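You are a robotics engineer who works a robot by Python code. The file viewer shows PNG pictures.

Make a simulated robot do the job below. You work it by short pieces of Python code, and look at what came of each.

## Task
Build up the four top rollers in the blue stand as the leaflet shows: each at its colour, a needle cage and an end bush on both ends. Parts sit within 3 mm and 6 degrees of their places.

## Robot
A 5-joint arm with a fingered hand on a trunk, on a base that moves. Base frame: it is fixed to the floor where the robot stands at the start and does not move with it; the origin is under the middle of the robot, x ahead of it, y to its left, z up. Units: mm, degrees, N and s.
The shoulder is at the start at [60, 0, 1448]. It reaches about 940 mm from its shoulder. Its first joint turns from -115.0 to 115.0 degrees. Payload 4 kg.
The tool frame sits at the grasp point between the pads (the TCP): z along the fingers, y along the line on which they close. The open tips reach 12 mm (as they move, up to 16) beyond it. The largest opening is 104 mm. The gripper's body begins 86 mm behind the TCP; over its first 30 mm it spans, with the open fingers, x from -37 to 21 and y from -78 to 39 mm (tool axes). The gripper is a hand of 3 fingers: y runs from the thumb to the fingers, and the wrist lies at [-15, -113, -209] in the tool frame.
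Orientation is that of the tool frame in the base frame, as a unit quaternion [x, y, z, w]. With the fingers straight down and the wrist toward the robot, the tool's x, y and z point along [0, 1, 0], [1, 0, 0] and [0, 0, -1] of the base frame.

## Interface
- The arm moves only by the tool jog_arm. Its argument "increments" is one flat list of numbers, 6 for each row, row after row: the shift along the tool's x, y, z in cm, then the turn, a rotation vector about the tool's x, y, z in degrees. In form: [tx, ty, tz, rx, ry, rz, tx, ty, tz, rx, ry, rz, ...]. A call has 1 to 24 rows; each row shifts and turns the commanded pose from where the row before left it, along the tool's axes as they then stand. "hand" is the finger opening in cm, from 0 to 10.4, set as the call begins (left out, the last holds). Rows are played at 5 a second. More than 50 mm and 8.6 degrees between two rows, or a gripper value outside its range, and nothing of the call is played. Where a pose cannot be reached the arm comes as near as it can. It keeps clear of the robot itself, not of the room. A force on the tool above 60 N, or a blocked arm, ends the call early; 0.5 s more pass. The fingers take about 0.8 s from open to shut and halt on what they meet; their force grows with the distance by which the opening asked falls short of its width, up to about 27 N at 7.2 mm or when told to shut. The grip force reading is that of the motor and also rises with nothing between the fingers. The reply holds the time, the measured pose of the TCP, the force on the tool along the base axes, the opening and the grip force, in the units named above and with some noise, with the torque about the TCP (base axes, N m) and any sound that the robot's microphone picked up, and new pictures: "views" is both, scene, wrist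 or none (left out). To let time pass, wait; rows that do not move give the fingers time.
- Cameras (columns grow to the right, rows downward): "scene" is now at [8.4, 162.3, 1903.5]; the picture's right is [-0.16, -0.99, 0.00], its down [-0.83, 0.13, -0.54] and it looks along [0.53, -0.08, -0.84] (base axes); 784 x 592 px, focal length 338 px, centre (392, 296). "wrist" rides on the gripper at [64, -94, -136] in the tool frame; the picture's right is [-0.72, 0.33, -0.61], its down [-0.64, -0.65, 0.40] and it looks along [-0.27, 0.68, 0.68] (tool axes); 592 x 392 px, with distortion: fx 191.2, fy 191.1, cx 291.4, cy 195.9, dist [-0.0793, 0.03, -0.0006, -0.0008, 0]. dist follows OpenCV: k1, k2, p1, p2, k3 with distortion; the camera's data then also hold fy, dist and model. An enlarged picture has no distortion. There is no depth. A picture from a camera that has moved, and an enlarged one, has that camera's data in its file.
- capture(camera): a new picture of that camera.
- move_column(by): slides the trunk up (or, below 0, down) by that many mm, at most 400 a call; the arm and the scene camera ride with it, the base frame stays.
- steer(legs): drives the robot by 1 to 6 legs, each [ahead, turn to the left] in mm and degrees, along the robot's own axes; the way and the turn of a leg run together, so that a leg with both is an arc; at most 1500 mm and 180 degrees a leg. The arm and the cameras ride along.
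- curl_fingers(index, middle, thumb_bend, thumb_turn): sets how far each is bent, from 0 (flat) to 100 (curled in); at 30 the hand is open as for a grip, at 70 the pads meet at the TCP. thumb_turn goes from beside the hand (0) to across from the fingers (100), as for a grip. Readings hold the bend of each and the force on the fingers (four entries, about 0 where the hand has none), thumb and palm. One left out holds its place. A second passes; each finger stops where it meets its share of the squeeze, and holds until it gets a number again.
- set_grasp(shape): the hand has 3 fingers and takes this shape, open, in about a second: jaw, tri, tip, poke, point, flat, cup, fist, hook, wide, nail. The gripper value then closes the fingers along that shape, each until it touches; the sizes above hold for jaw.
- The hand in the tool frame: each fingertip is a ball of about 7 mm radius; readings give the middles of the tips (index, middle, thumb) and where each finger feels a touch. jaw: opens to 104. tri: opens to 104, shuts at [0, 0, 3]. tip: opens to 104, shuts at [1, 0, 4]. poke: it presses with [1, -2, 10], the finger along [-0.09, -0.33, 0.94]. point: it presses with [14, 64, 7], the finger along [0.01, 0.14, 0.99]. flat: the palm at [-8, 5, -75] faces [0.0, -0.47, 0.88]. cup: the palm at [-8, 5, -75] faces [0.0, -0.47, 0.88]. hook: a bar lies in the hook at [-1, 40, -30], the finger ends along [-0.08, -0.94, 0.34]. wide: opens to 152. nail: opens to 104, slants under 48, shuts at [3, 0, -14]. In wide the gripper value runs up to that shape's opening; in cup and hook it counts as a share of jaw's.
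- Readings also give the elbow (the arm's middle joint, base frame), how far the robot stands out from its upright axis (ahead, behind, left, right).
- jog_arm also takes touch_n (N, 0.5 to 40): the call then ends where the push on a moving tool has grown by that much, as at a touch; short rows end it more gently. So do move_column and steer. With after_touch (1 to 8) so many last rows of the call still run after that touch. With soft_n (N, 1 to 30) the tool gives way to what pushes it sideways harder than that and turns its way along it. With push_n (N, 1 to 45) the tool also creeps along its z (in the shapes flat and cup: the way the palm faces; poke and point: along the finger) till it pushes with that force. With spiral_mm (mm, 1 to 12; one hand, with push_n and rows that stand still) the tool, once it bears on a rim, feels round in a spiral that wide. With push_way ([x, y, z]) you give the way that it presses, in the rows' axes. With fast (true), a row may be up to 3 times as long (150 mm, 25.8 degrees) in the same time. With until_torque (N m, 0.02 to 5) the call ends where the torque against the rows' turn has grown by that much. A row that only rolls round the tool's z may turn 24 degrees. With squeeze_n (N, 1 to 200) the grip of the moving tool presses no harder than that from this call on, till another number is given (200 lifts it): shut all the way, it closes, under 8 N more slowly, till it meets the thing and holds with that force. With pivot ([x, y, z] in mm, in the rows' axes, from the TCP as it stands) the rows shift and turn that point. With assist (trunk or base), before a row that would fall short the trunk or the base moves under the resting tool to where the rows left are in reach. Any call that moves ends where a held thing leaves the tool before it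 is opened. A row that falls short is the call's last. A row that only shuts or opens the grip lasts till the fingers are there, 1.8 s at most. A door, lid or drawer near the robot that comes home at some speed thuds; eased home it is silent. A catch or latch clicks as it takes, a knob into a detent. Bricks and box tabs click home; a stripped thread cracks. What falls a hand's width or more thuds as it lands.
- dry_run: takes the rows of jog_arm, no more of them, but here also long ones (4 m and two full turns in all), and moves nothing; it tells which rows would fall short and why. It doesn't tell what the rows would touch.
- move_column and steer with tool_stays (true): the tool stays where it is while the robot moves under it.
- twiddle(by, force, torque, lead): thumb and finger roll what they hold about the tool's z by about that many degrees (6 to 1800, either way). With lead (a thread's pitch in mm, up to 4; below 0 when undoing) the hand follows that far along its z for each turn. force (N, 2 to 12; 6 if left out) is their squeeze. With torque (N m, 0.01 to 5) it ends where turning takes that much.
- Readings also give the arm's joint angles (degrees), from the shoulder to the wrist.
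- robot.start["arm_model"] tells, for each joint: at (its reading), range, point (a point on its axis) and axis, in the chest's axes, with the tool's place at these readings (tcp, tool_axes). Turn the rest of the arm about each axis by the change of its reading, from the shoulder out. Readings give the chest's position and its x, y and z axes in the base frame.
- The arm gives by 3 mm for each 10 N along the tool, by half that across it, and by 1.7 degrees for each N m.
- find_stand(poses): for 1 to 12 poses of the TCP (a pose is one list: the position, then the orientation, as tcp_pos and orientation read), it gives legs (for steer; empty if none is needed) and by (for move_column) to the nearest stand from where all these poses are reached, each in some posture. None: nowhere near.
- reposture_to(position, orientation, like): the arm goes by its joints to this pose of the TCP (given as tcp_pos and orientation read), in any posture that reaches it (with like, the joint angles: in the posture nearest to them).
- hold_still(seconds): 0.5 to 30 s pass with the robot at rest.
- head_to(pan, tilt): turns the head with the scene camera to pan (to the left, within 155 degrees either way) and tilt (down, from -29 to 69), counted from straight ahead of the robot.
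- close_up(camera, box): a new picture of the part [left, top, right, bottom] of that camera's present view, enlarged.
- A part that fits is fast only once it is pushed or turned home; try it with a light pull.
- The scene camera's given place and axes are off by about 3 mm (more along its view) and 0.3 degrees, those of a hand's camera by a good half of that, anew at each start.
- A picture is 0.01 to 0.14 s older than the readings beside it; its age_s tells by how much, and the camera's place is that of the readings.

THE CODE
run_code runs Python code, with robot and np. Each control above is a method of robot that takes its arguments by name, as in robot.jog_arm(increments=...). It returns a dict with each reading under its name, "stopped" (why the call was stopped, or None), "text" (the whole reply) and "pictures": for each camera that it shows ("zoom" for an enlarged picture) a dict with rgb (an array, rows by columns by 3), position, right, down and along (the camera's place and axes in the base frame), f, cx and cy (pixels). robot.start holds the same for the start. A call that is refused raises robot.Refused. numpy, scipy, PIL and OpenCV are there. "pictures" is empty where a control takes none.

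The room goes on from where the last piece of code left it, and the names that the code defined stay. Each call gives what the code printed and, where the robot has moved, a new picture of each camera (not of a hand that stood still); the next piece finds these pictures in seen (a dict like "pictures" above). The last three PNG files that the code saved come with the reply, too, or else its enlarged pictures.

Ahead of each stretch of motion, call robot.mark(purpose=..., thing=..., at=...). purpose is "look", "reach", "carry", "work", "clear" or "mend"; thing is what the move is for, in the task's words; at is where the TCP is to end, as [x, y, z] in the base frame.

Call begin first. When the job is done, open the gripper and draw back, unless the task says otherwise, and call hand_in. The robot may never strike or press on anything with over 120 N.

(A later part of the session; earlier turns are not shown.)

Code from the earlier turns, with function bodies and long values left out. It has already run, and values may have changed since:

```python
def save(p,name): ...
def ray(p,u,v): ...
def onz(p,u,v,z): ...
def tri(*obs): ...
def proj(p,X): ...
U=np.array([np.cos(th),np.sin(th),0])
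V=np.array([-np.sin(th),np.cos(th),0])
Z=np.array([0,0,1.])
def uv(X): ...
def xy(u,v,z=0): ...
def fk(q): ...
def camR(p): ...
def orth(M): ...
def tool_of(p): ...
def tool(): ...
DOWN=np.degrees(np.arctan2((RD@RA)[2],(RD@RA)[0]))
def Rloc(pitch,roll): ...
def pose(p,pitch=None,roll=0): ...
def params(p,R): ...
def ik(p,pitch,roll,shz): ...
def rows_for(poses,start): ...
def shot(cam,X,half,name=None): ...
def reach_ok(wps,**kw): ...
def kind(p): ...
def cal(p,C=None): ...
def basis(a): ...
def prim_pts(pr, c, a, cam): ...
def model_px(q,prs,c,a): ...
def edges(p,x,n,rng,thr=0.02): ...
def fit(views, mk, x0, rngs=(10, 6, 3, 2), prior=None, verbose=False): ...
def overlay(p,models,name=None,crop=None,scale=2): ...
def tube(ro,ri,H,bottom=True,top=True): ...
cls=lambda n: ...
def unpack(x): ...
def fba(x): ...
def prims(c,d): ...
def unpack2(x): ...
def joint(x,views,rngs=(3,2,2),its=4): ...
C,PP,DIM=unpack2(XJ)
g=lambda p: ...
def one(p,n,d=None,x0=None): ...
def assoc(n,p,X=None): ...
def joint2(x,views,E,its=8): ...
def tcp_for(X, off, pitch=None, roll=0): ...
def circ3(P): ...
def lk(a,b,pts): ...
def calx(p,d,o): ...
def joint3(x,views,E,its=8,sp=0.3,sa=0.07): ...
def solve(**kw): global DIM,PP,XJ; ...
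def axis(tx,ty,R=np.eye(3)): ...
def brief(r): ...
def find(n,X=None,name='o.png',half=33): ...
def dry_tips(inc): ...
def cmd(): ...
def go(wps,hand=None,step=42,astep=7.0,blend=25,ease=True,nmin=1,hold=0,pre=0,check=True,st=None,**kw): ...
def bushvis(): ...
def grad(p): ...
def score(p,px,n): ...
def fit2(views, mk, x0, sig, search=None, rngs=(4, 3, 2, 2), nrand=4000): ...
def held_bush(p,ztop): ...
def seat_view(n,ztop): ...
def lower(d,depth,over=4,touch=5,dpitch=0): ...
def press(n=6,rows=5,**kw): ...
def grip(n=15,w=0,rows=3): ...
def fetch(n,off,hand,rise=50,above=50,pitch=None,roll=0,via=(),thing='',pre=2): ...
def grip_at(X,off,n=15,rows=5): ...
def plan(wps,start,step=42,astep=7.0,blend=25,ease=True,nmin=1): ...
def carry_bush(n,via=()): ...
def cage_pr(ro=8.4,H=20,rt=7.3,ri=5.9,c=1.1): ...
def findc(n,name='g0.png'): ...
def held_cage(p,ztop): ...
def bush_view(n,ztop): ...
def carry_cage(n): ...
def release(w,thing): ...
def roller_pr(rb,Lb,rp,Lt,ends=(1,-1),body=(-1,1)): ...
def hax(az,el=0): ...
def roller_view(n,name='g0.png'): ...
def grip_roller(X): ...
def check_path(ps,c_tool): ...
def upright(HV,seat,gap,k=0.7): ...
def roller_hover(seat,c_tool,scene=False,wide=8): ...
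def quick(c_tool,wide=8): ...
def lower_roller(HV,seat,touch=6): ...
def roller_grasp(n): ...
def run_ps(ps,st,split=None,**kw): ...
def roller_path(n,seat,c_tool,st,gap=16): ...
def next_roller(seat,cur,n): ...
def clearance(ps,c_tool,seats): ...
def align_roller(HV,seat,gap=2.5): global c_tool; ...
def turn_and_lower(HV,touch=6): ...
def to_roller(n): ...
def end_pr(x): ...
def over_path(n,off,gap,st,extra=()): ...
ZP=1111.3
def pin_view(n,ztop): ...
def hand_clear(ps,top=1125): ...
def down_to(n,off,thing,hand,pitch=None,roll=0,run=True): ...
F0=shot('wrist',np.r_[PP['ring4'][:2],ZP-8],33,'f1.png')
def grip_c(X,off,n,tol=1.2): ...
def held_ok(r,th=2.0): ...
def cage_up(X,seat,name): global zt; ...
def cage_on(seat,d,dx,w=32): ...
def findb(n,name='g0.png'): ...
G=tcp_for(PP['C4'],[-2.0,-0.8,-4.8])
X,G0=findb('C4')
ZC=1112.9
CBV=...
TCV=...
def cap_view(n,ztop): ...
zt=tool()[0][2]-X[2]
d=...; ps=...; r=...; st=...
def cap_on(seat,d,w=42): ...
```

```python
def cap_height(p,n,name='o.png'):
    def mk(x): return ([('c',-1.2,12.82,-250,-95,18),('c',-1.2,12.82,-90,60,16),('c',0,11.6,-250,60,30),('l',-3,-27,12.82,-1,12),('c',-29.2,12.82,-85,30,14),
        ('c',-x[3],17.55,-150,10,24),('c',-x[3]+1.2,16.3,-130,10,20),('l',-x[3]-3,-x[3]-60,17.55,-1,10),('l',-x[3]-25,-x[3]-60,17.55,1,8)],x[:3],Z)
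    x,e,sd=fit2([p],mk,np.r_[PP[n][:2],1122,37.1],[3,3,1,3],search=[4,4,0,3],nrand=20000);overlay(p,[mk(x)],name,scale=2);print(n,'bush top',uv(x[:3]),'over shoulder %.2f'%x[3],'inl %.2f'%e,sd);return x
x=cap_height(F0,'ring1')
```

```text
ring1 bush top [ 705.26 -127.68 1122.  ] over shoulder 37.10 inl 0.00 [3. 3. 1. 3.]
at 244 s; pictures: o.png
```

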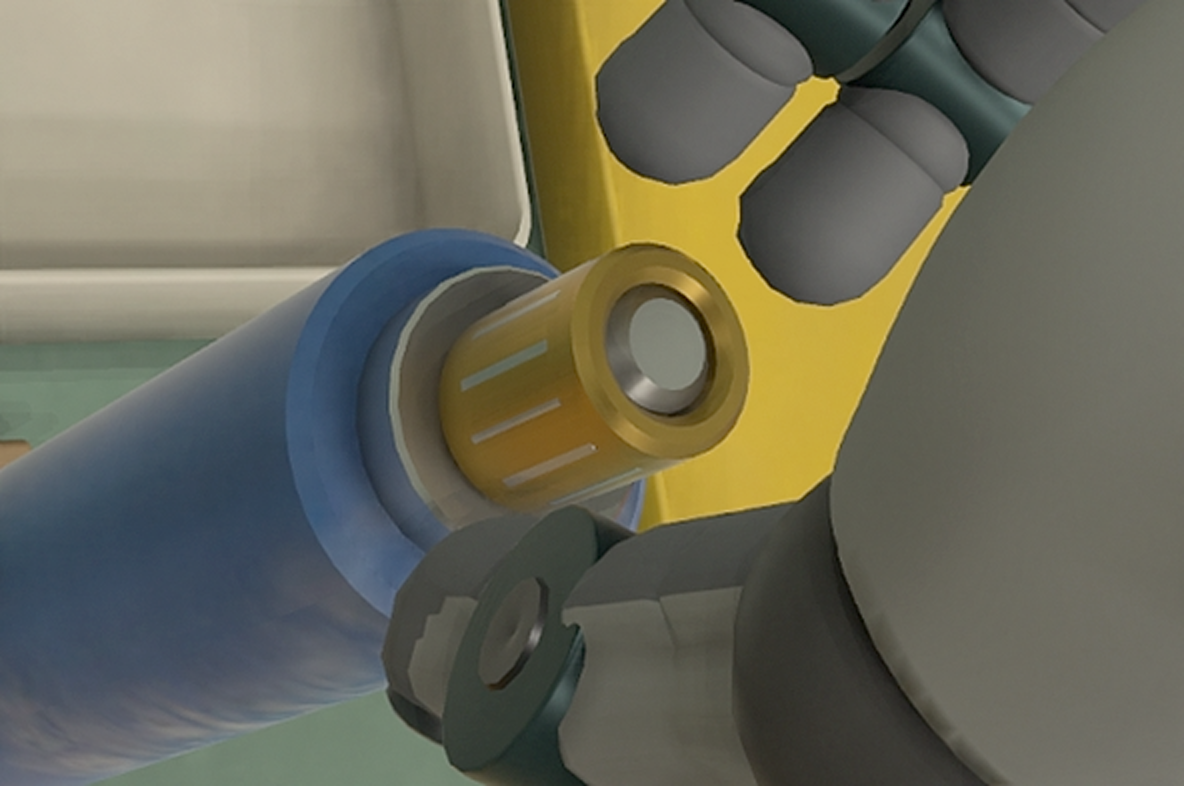

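```python
F0=shot('wrist',np.r_[PP['ring1'][:2],ZP-8],36)
x=cap_height(F0,'ring1')
```

```text
ring1 bush top [ 706.31 -126.27 1123.91] over shoulder 36.67 inl 0.70 [0.23 0.07 0.29 0.2 ]
at 244 s; pictures: o.png
```

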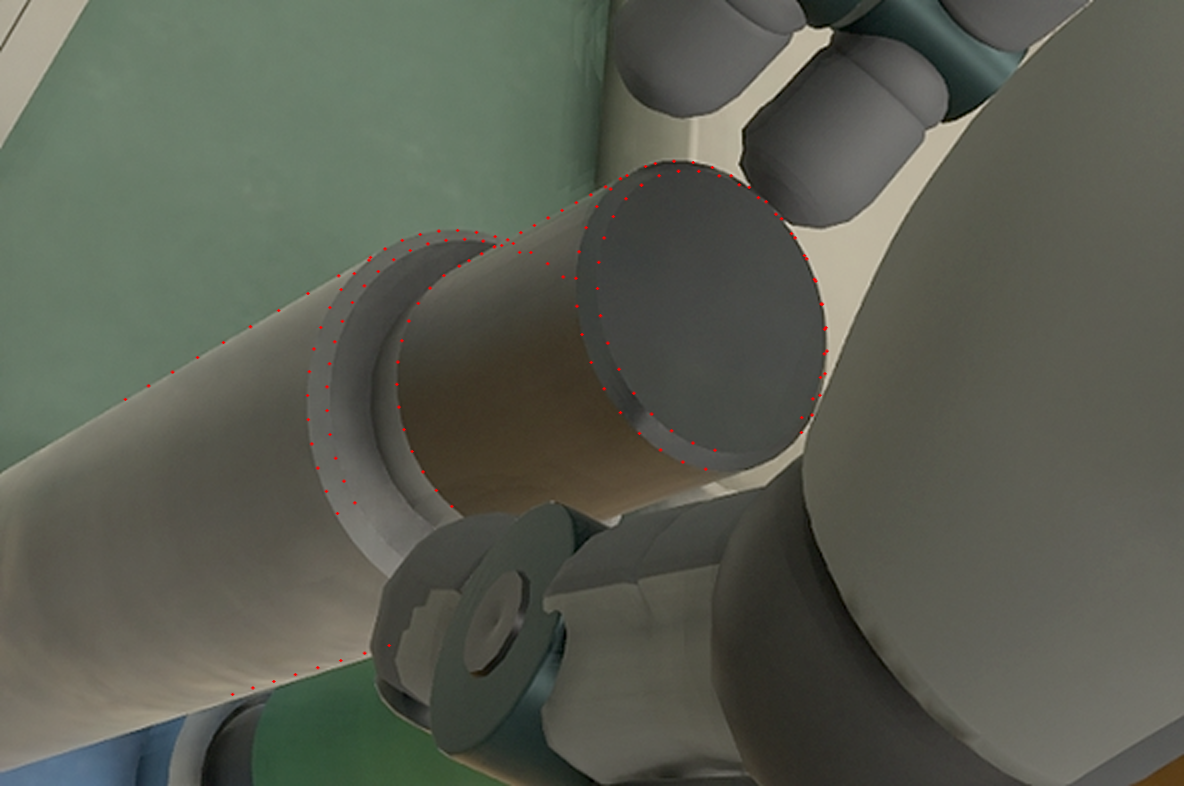

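```python
def cap_up(X,seat,name):
    global zt
    r=grip_c(X,[-2.2,-0.5,-4.8],14,tol=2.0);zt=tool()[0][2]-X[2]
    if held_ok(r,4):
        st=cmd();wps=over_path(seat,[-3,-1,29.6+zt],ZC-ZP+29,st);wps=wps[:2]+[(w_[0]+U*1.0,w_[1],w_[2]) for w_ in wps[2:]]
        ps=plan(wps,st,step=46,blend=50);cl=hand_clear(ps[:-3]);print(len(ps),'clear %.0f'%cl);assert cl>8
        robot.mark(purpose='carry',thing='end bush onto the %s roller top'%name,at=list(wps[-1][0]-Z*50))
        r=run_ps(ps,st)
        return cap_view(seat,zt)
r=down_to('C1',[-1.8,-0.8,-4.8],'end bush (mouth down) for the green roller top',42)
X,G0=findb('C1')
tp,tR=tool();o=tR.T@(X-tp)
if np.hypot(o[0]+2,o[1])<4: d,dx=cap_up(X,'ring2','green')
```

```text
15 clear 34
stop:  | uvz [461.15 -67.22 888.85] pitch -53.08 roll -0.06 | F [0.1, -0.6, -0.2] w 39.9 ff 0.1
   vs aim [-1.92  0.32  1.61]
C1 [461.73 -67.81 891.84] diff [ 0.18  0.98 -0.2 ] inl 0.84 in tool [-0.27  0.77 -2.99]
stop:  | uvz [462.67 -66.29 887.26] pitch -53.02 roll 0.06 | F [0.2, 0.5, 0.5] w 17.1 ff 12.0
   > mean force: [0.15, 0.04, 0.13]
   > touch: [[3.8, 11.3, 3.6], [-7.8, 10.4, 2.5], [-0.7, -12.8, 1.8]]
   tips [[6.2, 14.9, 3.5], [-11.6, 16.6, 4.0], [-0.4, -17.7, 2.7]] [9.3, 3.8, 0.1, 0.0, 11.7, 0.0]
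14 clear 22
stop:  | uvz [ 709.87 -204.84 1166.34] pitch -53.17 roll -0.08 | F [0.2, -0.3, -0.7] w 16.8 ff 14.0
   > touch: [[4.6, 11.0, 3.7], [-8.8, 10.6, 3.3], [2.0, -11.4, 2.1]]
   vs aim [ 1.36  0.54 -0.57]
ring2 cage [ 707.17 -207.9  1112.6 ] inl 0.66 [ 1.95 -0.33 -0.3 ]
bush top in tool [-2.69 -0.21 -5.76] tilt uv [ 1.97 -1.85] inl 0.74
to go [ -0.27  -1.72 -29.94]
at 253 s; pictures: scene, wrist, g0.png, o.png
```

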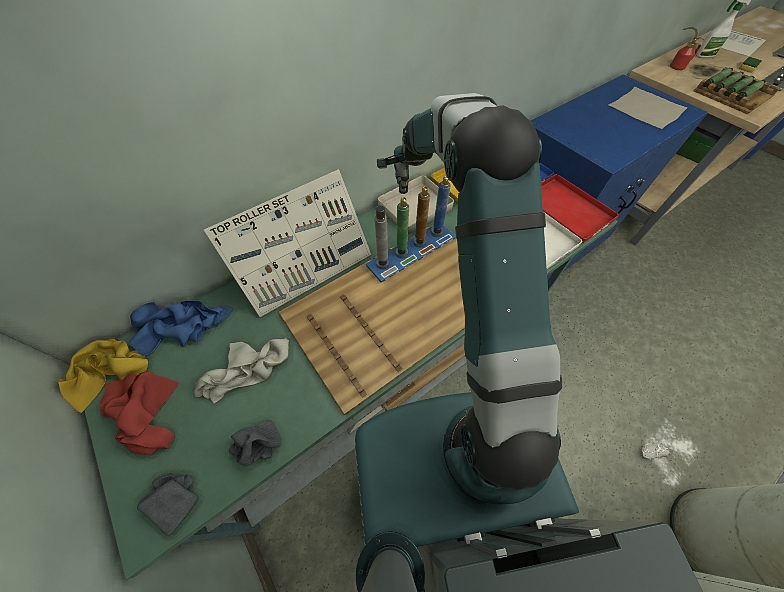

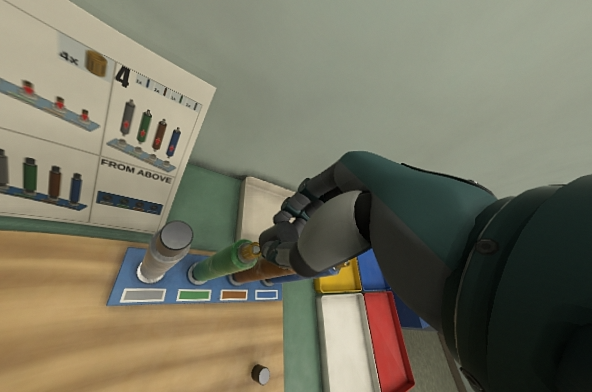

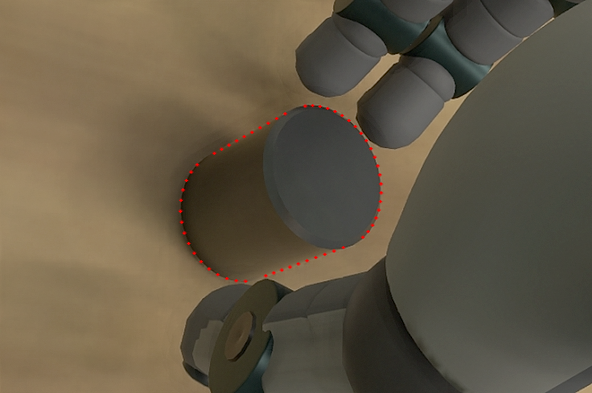

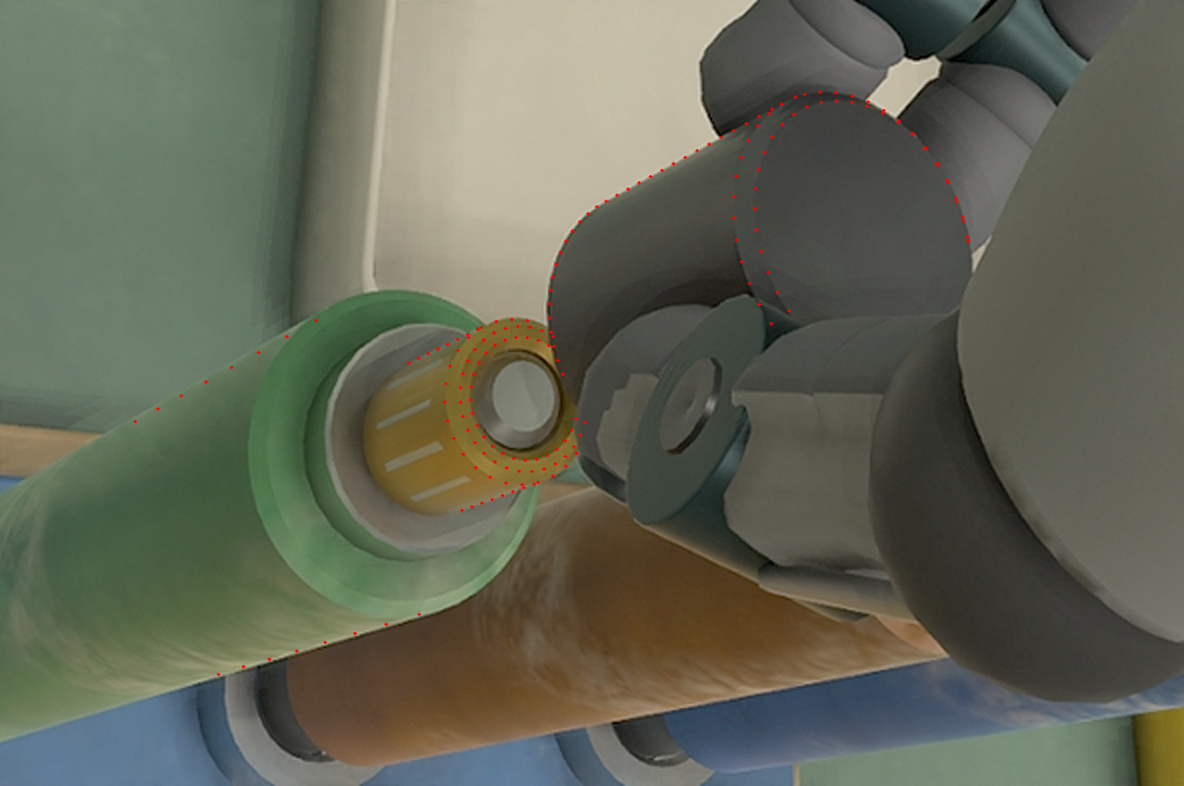

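```python
def cap_on(seat,d,w=42,dp=0):
    tp,tR=tool();e=(tp-cmd()[0])*[1,1,0]
    sunk=lower(d-0.5*e-tR[:,1]*24*np.radians(dp),21.0,over=3,touch=5,dpitch=dp)
    if sunk>18.0:
        r=release(w,'end bush')
    F0=shot('wrist',np.r_[PP[seat][:2],ZP-8],36);x=cap_height(F0,seat);return sunk>18.0 and abs(x[3]-37)<1.5
ok=cap_on('ring2',d,w=40,dp=1.5)
```

```text
stop: stopped in row 11: the force on the tool changed by as much as was ask | uvz [ 707.09 -205.38 1116.37] pitch -51.57 roll 0.23 | F [0.5, 0.1, 1.8] w 17.3 ff 14.2
   > touch: [[4.2, 10.7, 3.2], [-8.8, 11.0, 2.9], [0.4, -13.3, 2.2]]
   vs aim [-1.59  1.37  3.97]
sunk 20.0 of 21.0
stop:  | uvz [ 707.23 -205.35 1115.71] pitch -51.65 roll 0.25 | F [-0.5, 0.9, 0.1] w 38.5 ff 0.1
   > mean force: [0.0, -0.07, 0.71]
ring2 bush top [ 704.61 -206.21 1124.01] over shoulder 36.09 inl 0.70 [0.22 0.1  0.28 0.2 ]
at 257 s; pictures: scene, wrist, o.png
```

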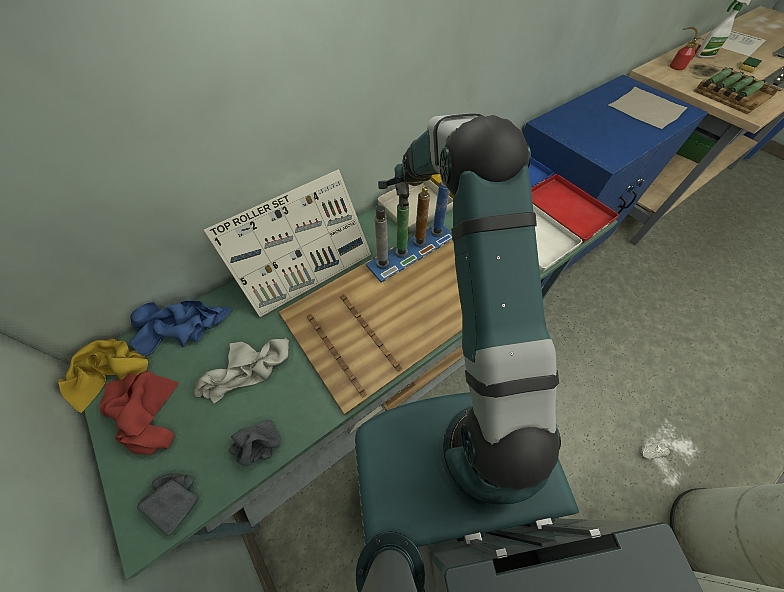

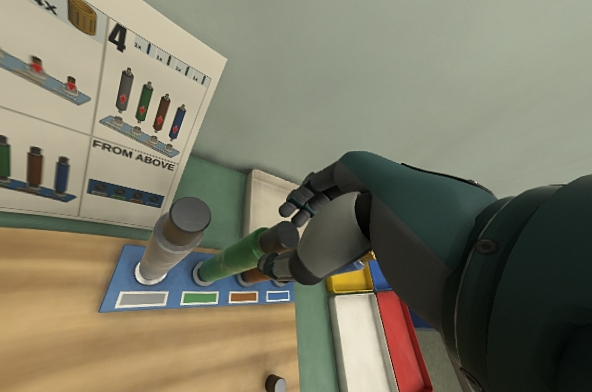

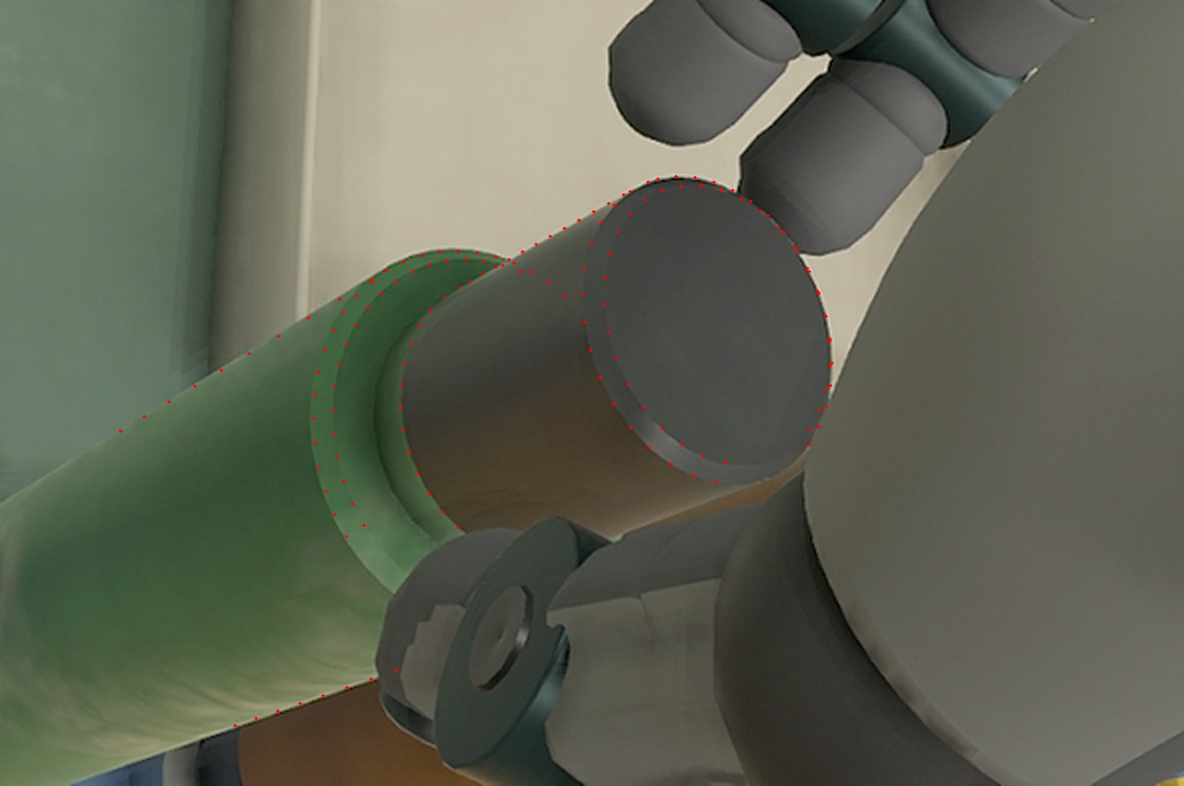

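```python
r=down_to('C3',[-2.3,-1.3,-3.8],'end bush (mouth down) for the brown roller top',39)
X,G0=findb('C3')
tp,tR=tool();o=tR.T@(X-tp)
if np.hypot(o[0]+2,o[1])<4 and 'touch' not in r: d,dx=cap_up(X,'ring3','brown')
```

```text
14 clear 33
stop:  | uvz [ 519.99 -354.62  888.25] pitch -53.08 roll -0.11 | F [0.5, -0.4, 0.0] w 37.7 ff 0.1
   vs aim [-3.96 -1.23  0.01]
C3 [ 519.81 -354.21  891.25] diff [-1.56 -0.25 -0.79] inl 0.83 in tool [ 0.14 -0.43 -3.  ]
stop:  | uvz [ 522.97 -352.67  887.56] pitch -53.05 roll 0.15 | F [-0.5, -0.2, 0.6] w 16.0 ff 9.8
   > mean force: [-0.03, 0.11, 0.39]
   > touch: [[4.0, 10.9, 4.9], [-10.2, 9.2, 3.5], [-2.4, -12.0, 3.5]]
   tips [[5.7, 14.2, 5.5], [-11.5, 14.9, 3.8], [-0.9, -18.0, 2.9]] [7.0, 2.9, 0.0, 0.0, 10.1, 0.0]
13 clear 22
stop:  | uvz [ 707.65 -285.08 1167.09] pitch -53.19 roll -0.00 | F [-0.2, -0.3, -2.0] w 15.3 ff 14.1
   > touch: [[2.8, 9.3, 4.1], [-9.3, 11.6, 3.7], [-0.7, -13.2, 2.7]]
   vs aim [-0.99  0.48 -0.72]
ring3 cage [ 706.15 -285.98 1112.71] inl 0.62 [ 0.99  1.54 -0.19]
bush top in tool [-3.36 -0.99 -4.73] tilt uv [ 0.8  -0.24] inl 0.89
to go [  1.56   1.25 -29.51]
at 265 s; pictures: scene, wrist, g0.png, o.png
```

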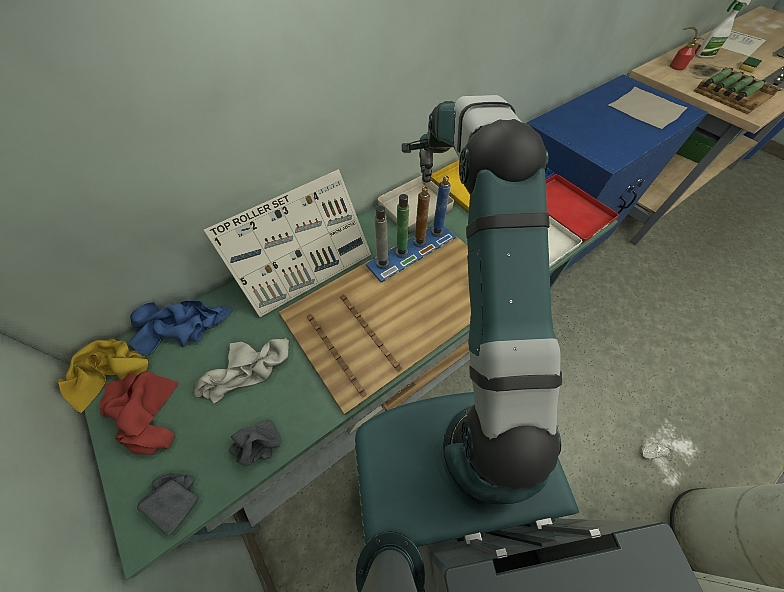

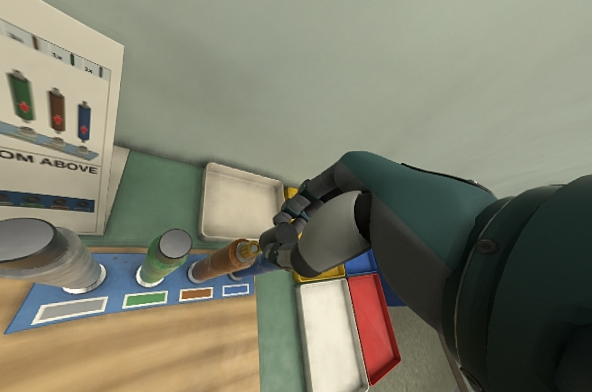

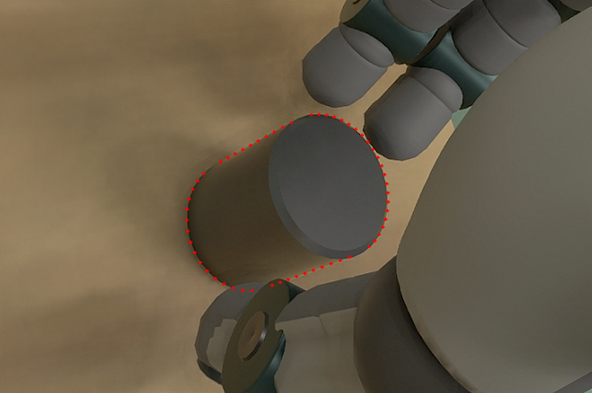

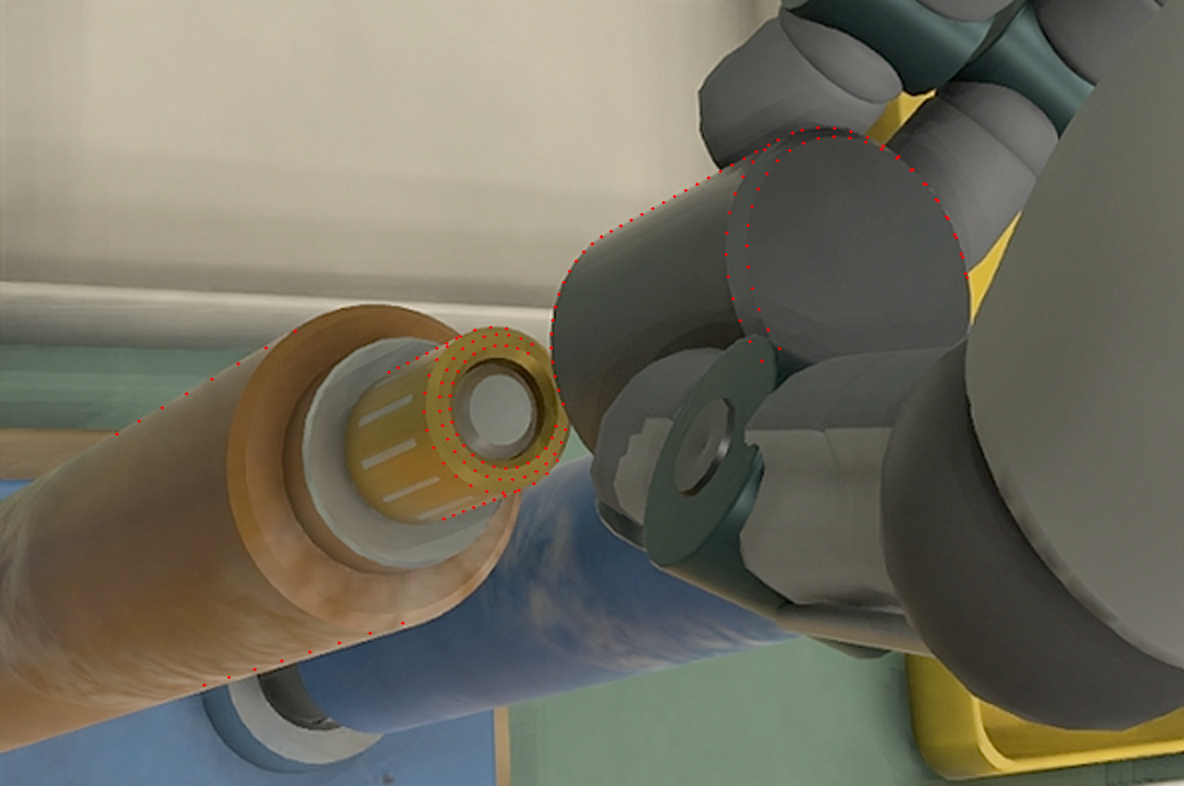

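```python
ok=cap_on('ring3',d-xy(0.3,0.3,0),w=43)
print(ok)
```

```text
stop: stopped in row 11: the force on the tool changed by as much as was ask | uvz [ 710.74 -284.14 1117.25] pitch -53.08 roll 0.08 | F [-0.3, 0.2, 0.7] w 15.6 ff 14.2
   > touch: [[4.4, 9.7, 4.3], [-10.5, 11.0, 3.7], [-0.3, -13.5, 2.5]]
   vs aim [1.26 0.37 3.68]
sunk 20.3 of 21.0
stop:  | uvz [ 710.86 -284.24 1117.03] pitch -53.10 roll 0.09 | F [0.1, -0.4, -0.2] w 42.8 ff 0.0
   > mean force: [-0.21, -0.05, 0.19]
ring3 bush top [ 707.01 -285.99 1123.46] over shoulder 37.73 inl 0.68 [0.21 0.12 0.3  0.2 ]
True
at 269 s; pictures: scene, wrist, o.png
```

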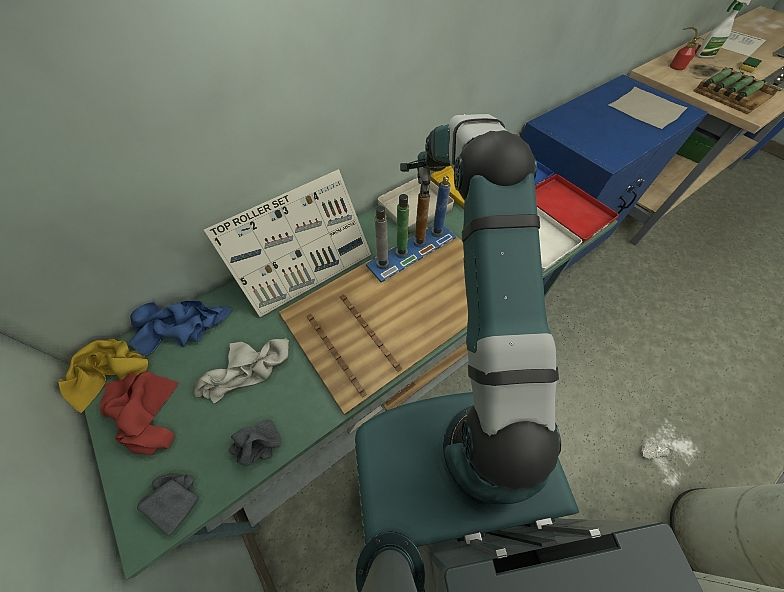

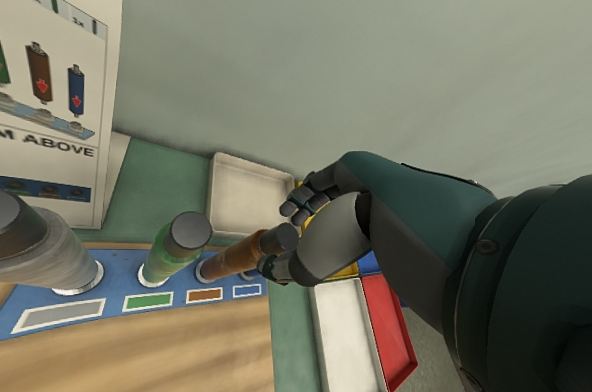

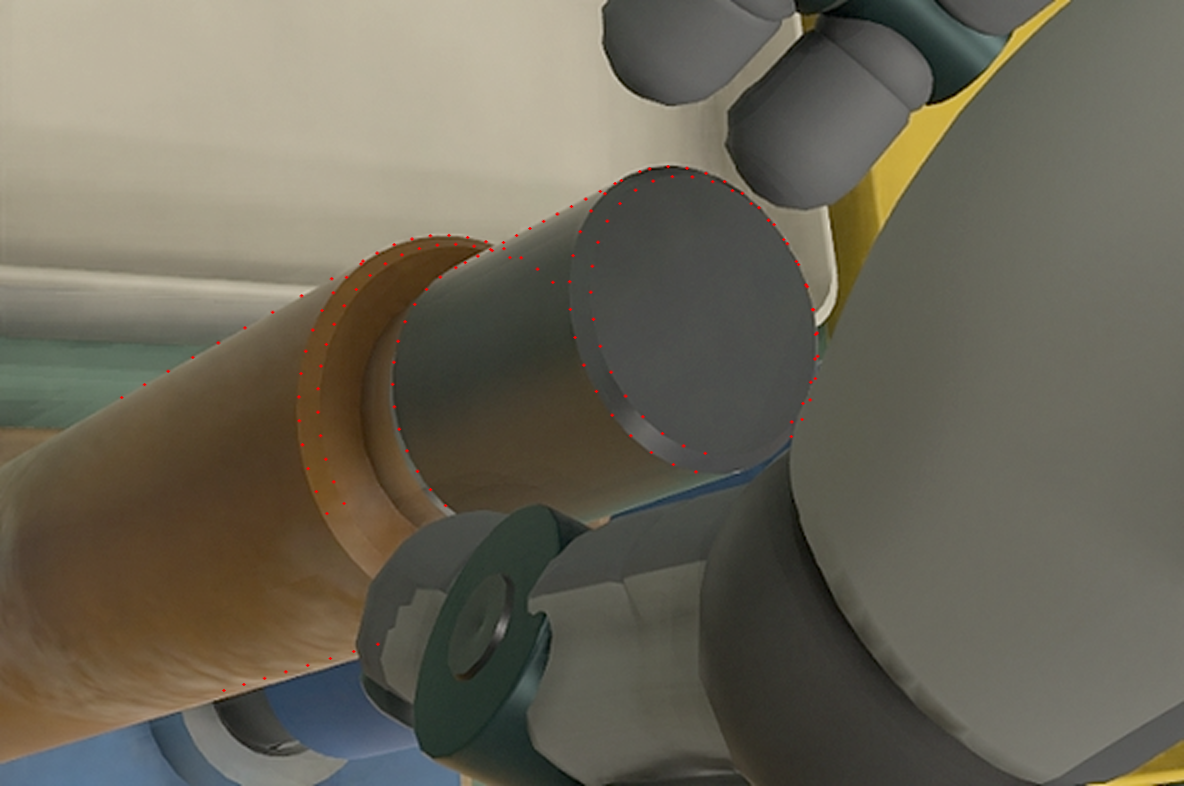

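```python
r=down_to('C2',[-2.6,-0.8,-4.8],'end bush (mouth down) for the blue roller top',43)
X,G0=findb('C2')
tp,tR=tool();o=tR.T@(X-tp)
if np.hypot(o[0]+2,o[1])<4 and 'touch' not in r: d,dx=cap_up(X,'ring4','blue')
```

```text
14 clear 54
stop:  | uvz [ 477.02 -326.5   888.47] pitch -53.08 roll 0.03 | F [0.4, 0.7, -0.3] w 43.1 ff 0.1
   vs aim [ 1.23 -2.54  1.23]
C2 [ 474.19 -325.77  892.06] diff [ 0.9  -0.74  0.02] inl 0.86 in tool [-1.69 -2.39 -3.59]
stop:  | uvz [ 477.02 -326.23  888.28] pitch -53.07 roll 0.04 | F [0.1, 0.6, -0.2] w 19.0 ff 13.5
   > mean force: [-0.06, 0.12, 0.31]
   > touch: [[4.2, 11.1, 2.7], [-7.7, 10.9, 3.2], [-0.2, -13.0, 3.0]]
   tips [[6.7, 15.5, 4.0], [-9.9, 14.8, 3.4], [-0.1, -17.9, 3.5]] [7.9, 3.5, 0.0, 0.0, 12.1, 0.0]
13 clear 22
stop:  | uvz [ 706.83 -365.19 1168.35] pitch -53.17 roll -0.14 | F [0.2, -0.4, -0.1] w 18.7 ff 14.0
   > touch: [[5.7, 10.5, 2.8], [-8.3, 11.3, 3.1], [1.3, -12.6, 2.9]]
   vs aim [-1.93  0.57  0.63]
ring4 cage [ 703.52 -367.44 1113.05] inl 0.68 [-1.6   0.04  0.15]
bush top in tool [-1.19 -0.68 -4.9 ] tilt uv [-0.01 -0.15] inl 0.90
to go [ -2.07  -1.82 -30.6 ]
at 277 s; pictures: scene, wrist, g0.png, o.png
```

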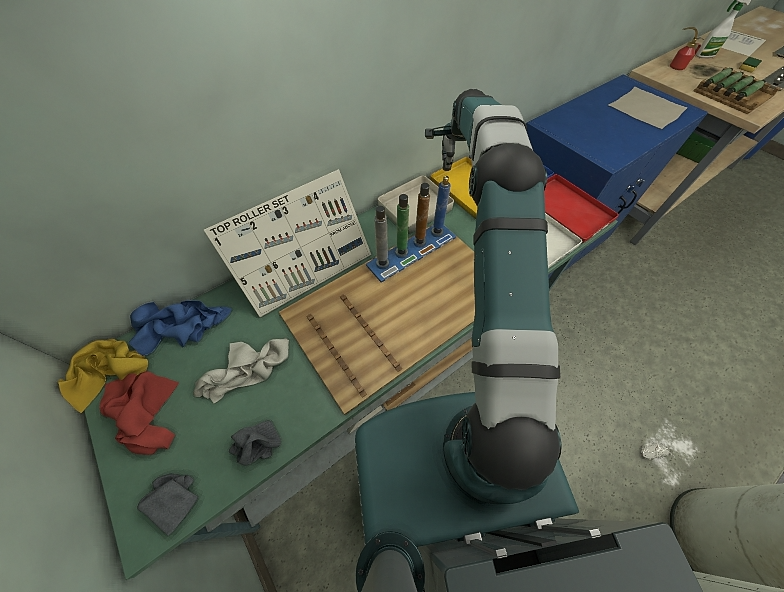

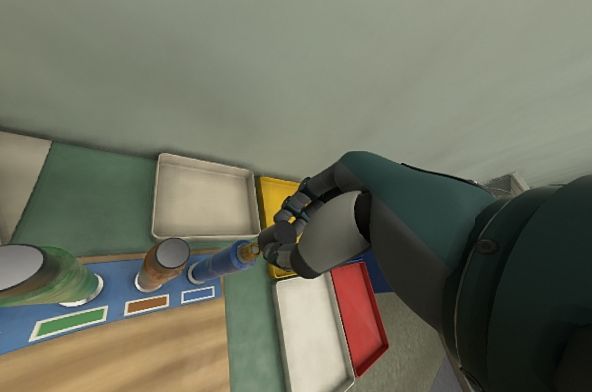

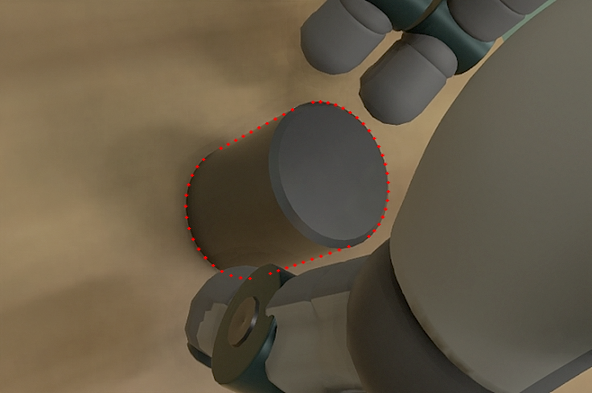

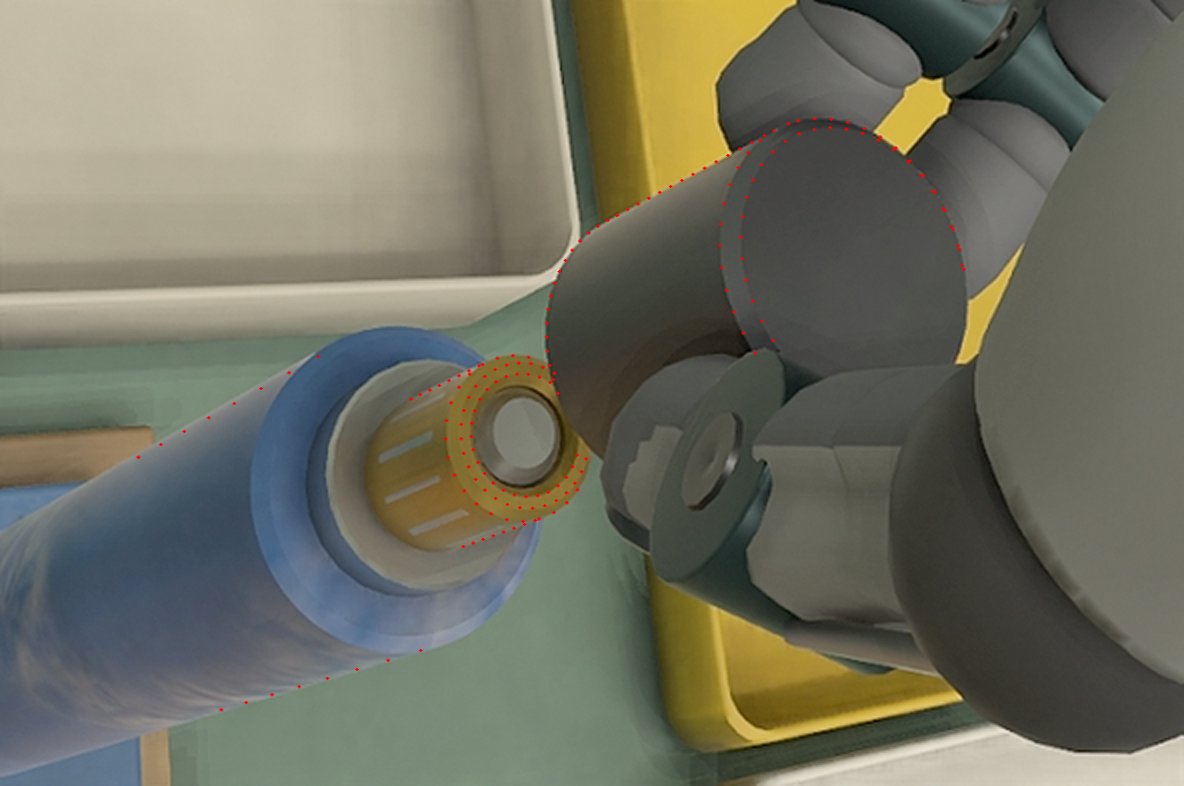

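```python
ok=cap_on('ring4',d+xy(0.7,-0.1,0),w=50)
print(ok)
```

```text
stop: stopped in row 11: the force on the tool changed by as much as was ask | uvz [ 707.57 -366.17 1116.72] pitch -53.16 roll -0.09 | F [-0.3, -0.2, 0.4] w 18.5 ff 14.0
   > touch: [[3.9, 10.7, 3.9], [-8.8, 10.0, 1.8], [-0.2, -13.0, 3.4]]
   vs aim [1.13 0.93 2.98]
sunk 21.0 of 21.0
stop:  | uvz [ 707.05 -366.92 1116.04] pitch -53.12 roll -0.12 | F [-0.1, -0.2, 0.7] w 48.4 ff 0.0
   > mean force: [-0.01, 0.05, 0.71]
ring4 bush top [ 704.46 -367.12 1123.18] over shoulder 34.02 inl 0.64 [0.2  0.13 0.29 0.18]
False
at 282 s; pictures: scene, wrist, o.png
```

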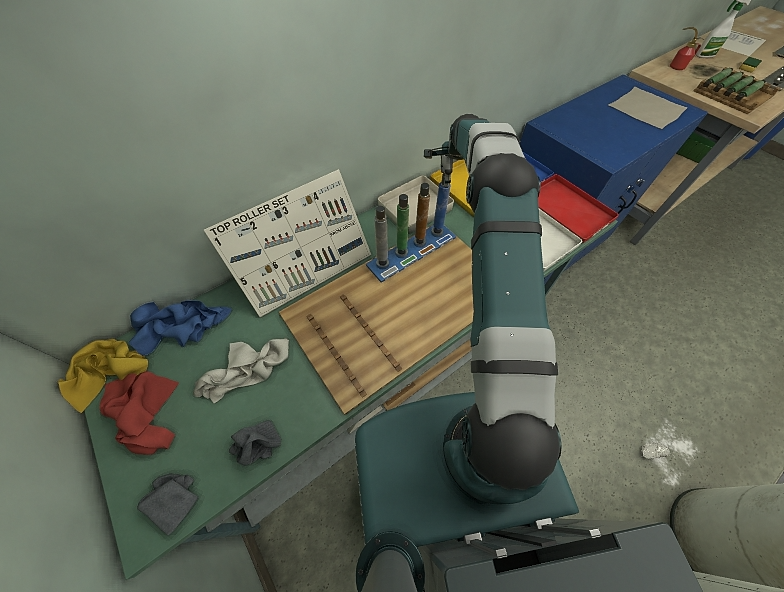

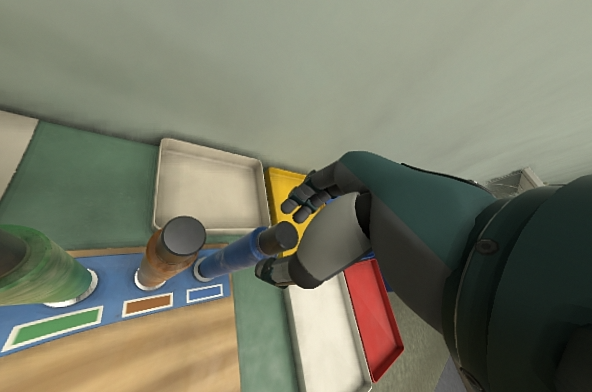

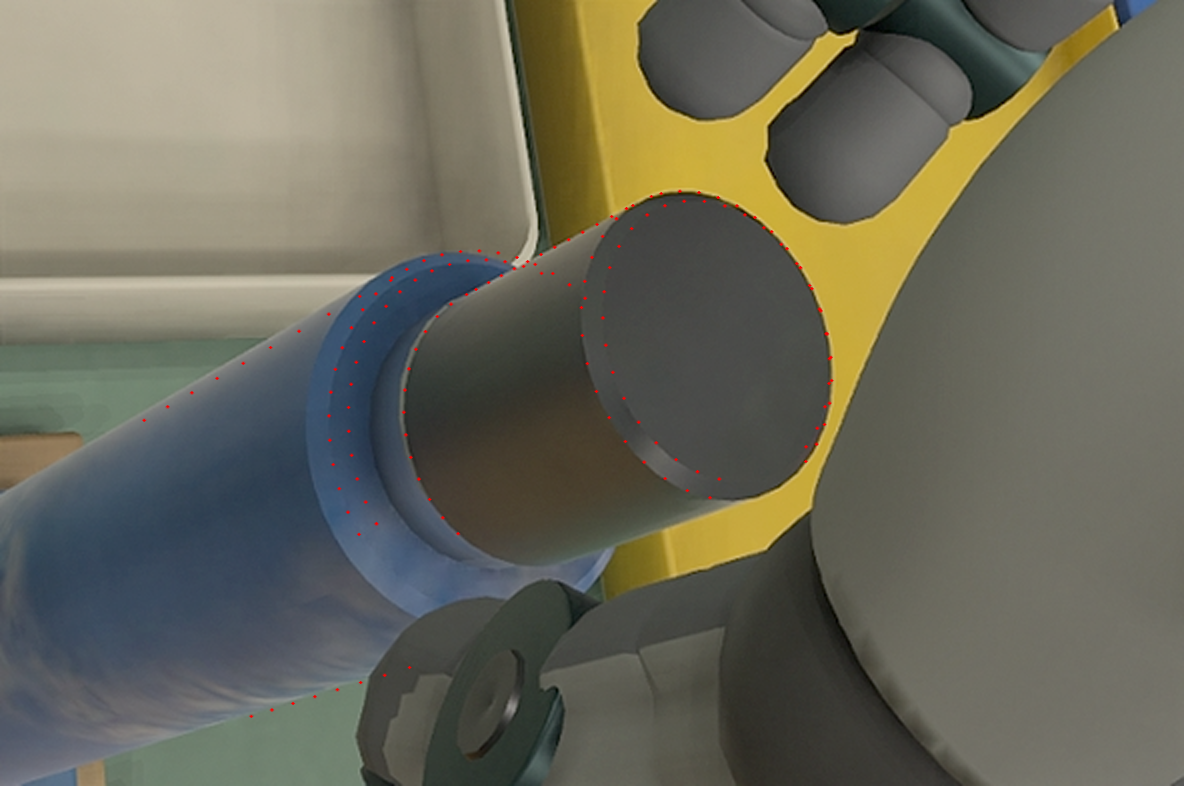

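```python
st=cmd();p,R=st;T=xy(470,-400,1150)
wps=[(p+Z*55,DOWN,0),(T,DOWN,0)]
ps=plan(wps,st,step=42,blend=25);print(len(ps),hand_clear(ps[3:]))
robot.mark(purpose='clear',thing='finished top rollers',at=list(T))
r=run_ps(ps,st,hand=10.4,squeeze_n=200)
FS=shot('scene',xy(705,-247,1010),62,'fs.png')
FW=shot('wrist',xy(705,-247,1020),85,'fw.png')
FULL=[('c',-1.2,12.82,100,260,14),('l',-3,-27,12.82,1,8),('l',-3,-27,12.82,-1,8),('c',-1.2,12.82,-80,80,12)]
for n in ('ring1','ring2','ring3','ring4'):
    def mk(x): return (FULL+[('l',-42,-200,17.55,1,24),('l',-42,-200,17.55,-1,24),('c',-x[5],17.55,-80,80,12),('c',-x[5]-171.4,17.55,-70,70,12)],x[:3],axis(x[3],x[4]))
    x,e,sd=fit2([FS,FW],mk,np.r_[PP[n][:2],1122.5,0,0,37.1],[3,3,2,1,1,1],search=[3,3,2,.5,.5,0],nrand=10000)
    a=axis(x[3],x[4]);print(n,'top',uv(x[:3]),'off seat',uv(x[:3]-PP[n])[:2],'tilt',uv(a)[:2]*57.3,'cap %.1f'%x[5],'inl %.2f'%e)
```

```text
11 40.597582991351594
stop:  | uvz [ 470.98 -398.08 1150.39] pitch -52.85 roll 0.03 | F [0.5, -0.2, 1.1] w 103.0 ff 0.1
   vs aim [0.98 1.92 0.39]
ring1 top [ 706.01 -126.57 1122.33] off seat [0.75 1.12] tilt [0.46 0.02] cap 37.3 inl 0.45
ring2 top [ 705.58 -206.62 1122.39] off seat [0.35 0.95] tilt [0.25 0.04] cap 37.3 inl 0.60
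ring3 top [ 705.48 -284.8  1123.41] off seat [0.32 2.71] tilt [ 0.49 -0.03] cap 37.8 inl 0.80
ring4 top [ 703.62 -366.08 1123.9 ] off seat [-1.49  1.4 ] tilt [ 0.12 -0.16] cap 37.7 inl 0.87
at 284 s; pictures: scene, wrist, fs.png, fw.png
```

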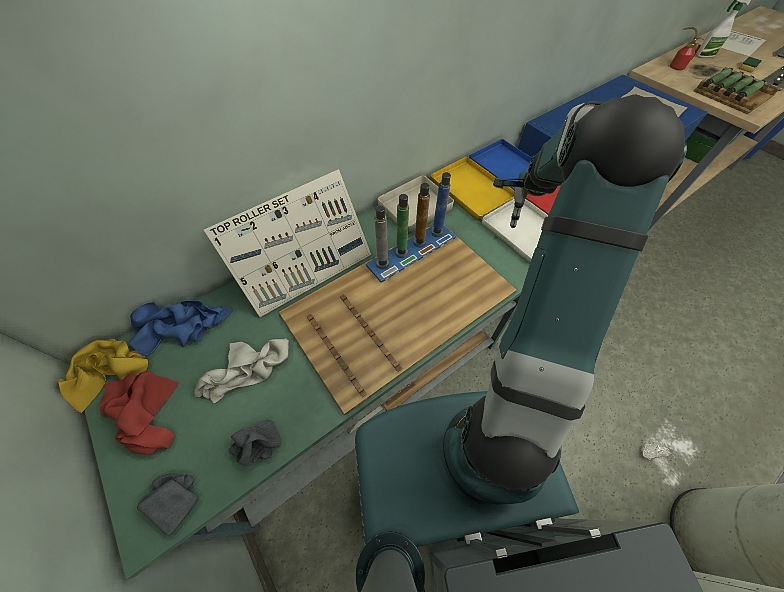

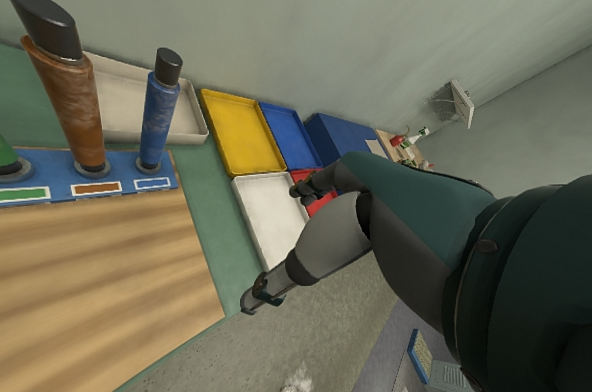

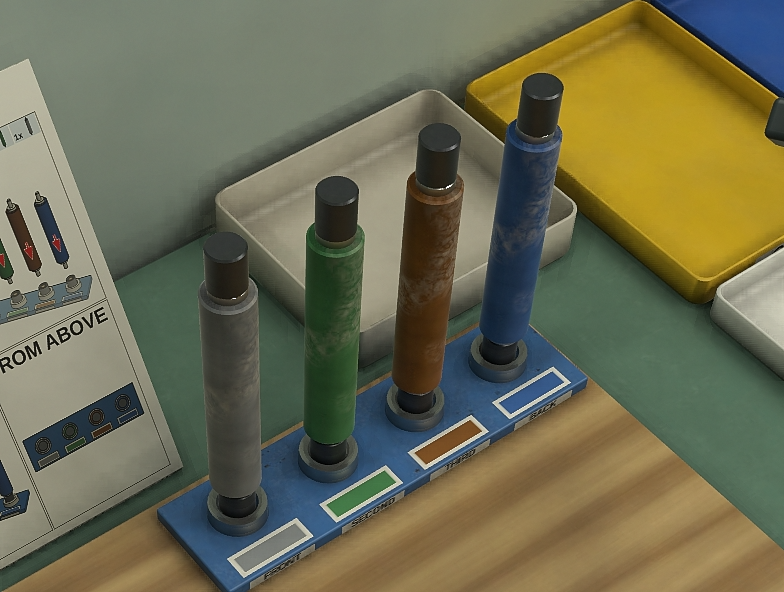

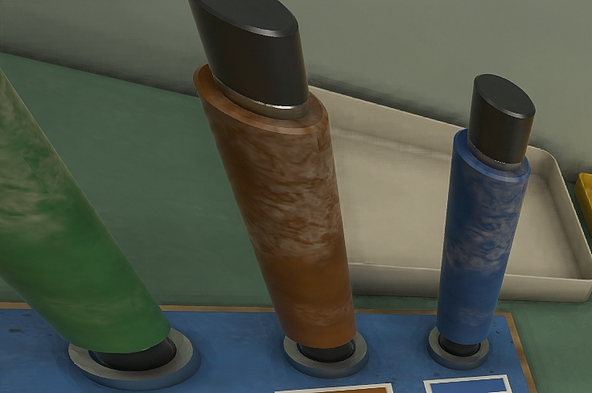

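```python
ims=[]
for n in ('ring1','ring2','ring3','ring4'):
    p=shot('scene',np.r_[PP[n][:2],1000],48)
    xr,e1,_=fit2([p],lambda x:([('c',0,20.9,-110,110,30),('c',0,14.8,-80,80,16),('c',-13.2,21.2,-70,70,14)],x,Z),PP[n],[2,2,0.05],search=[2,2,0])
    xt,e2,_=fit2([p],lambda x:(FULL,x,Z),np.r_[PP[n][:2],1122.8],[3,3,0.05],search=[3,3,0])
    print(n,'seat',uv(xr),'top - seat',uv(xt-xr),round(e1,2),round(e2,2))
save(robot.close_up(camera='scene',box=[190,120,630,450])['pictures']['zoom'],'final.png')
```

```text
ring1 seat [ 705.16 -127.31  886.34] top - seat [  0.72   1.26 236.46] 0.98 0.67
ring2 seat [ 705.12 -207.3   886.34] top - seat [  0.16   0.91 236.46] 0.98 0.9
ring3 seat [ 705.11 -287.19  886.34] top - seat [  0.66   2.07 236.46] 0.98 0.95
ring4 seat [ 705.09 -367.21  886.34] top - seat [ -0.88   0.3  236.46] 0.97 0.95
at 284 s; pictures: final.png
```

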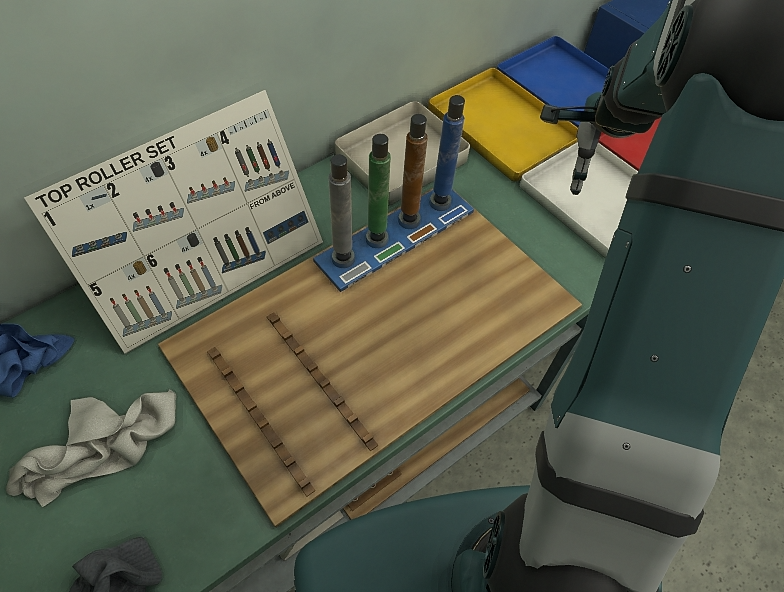

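Request:
hand_in()

```text
Handed in.
```

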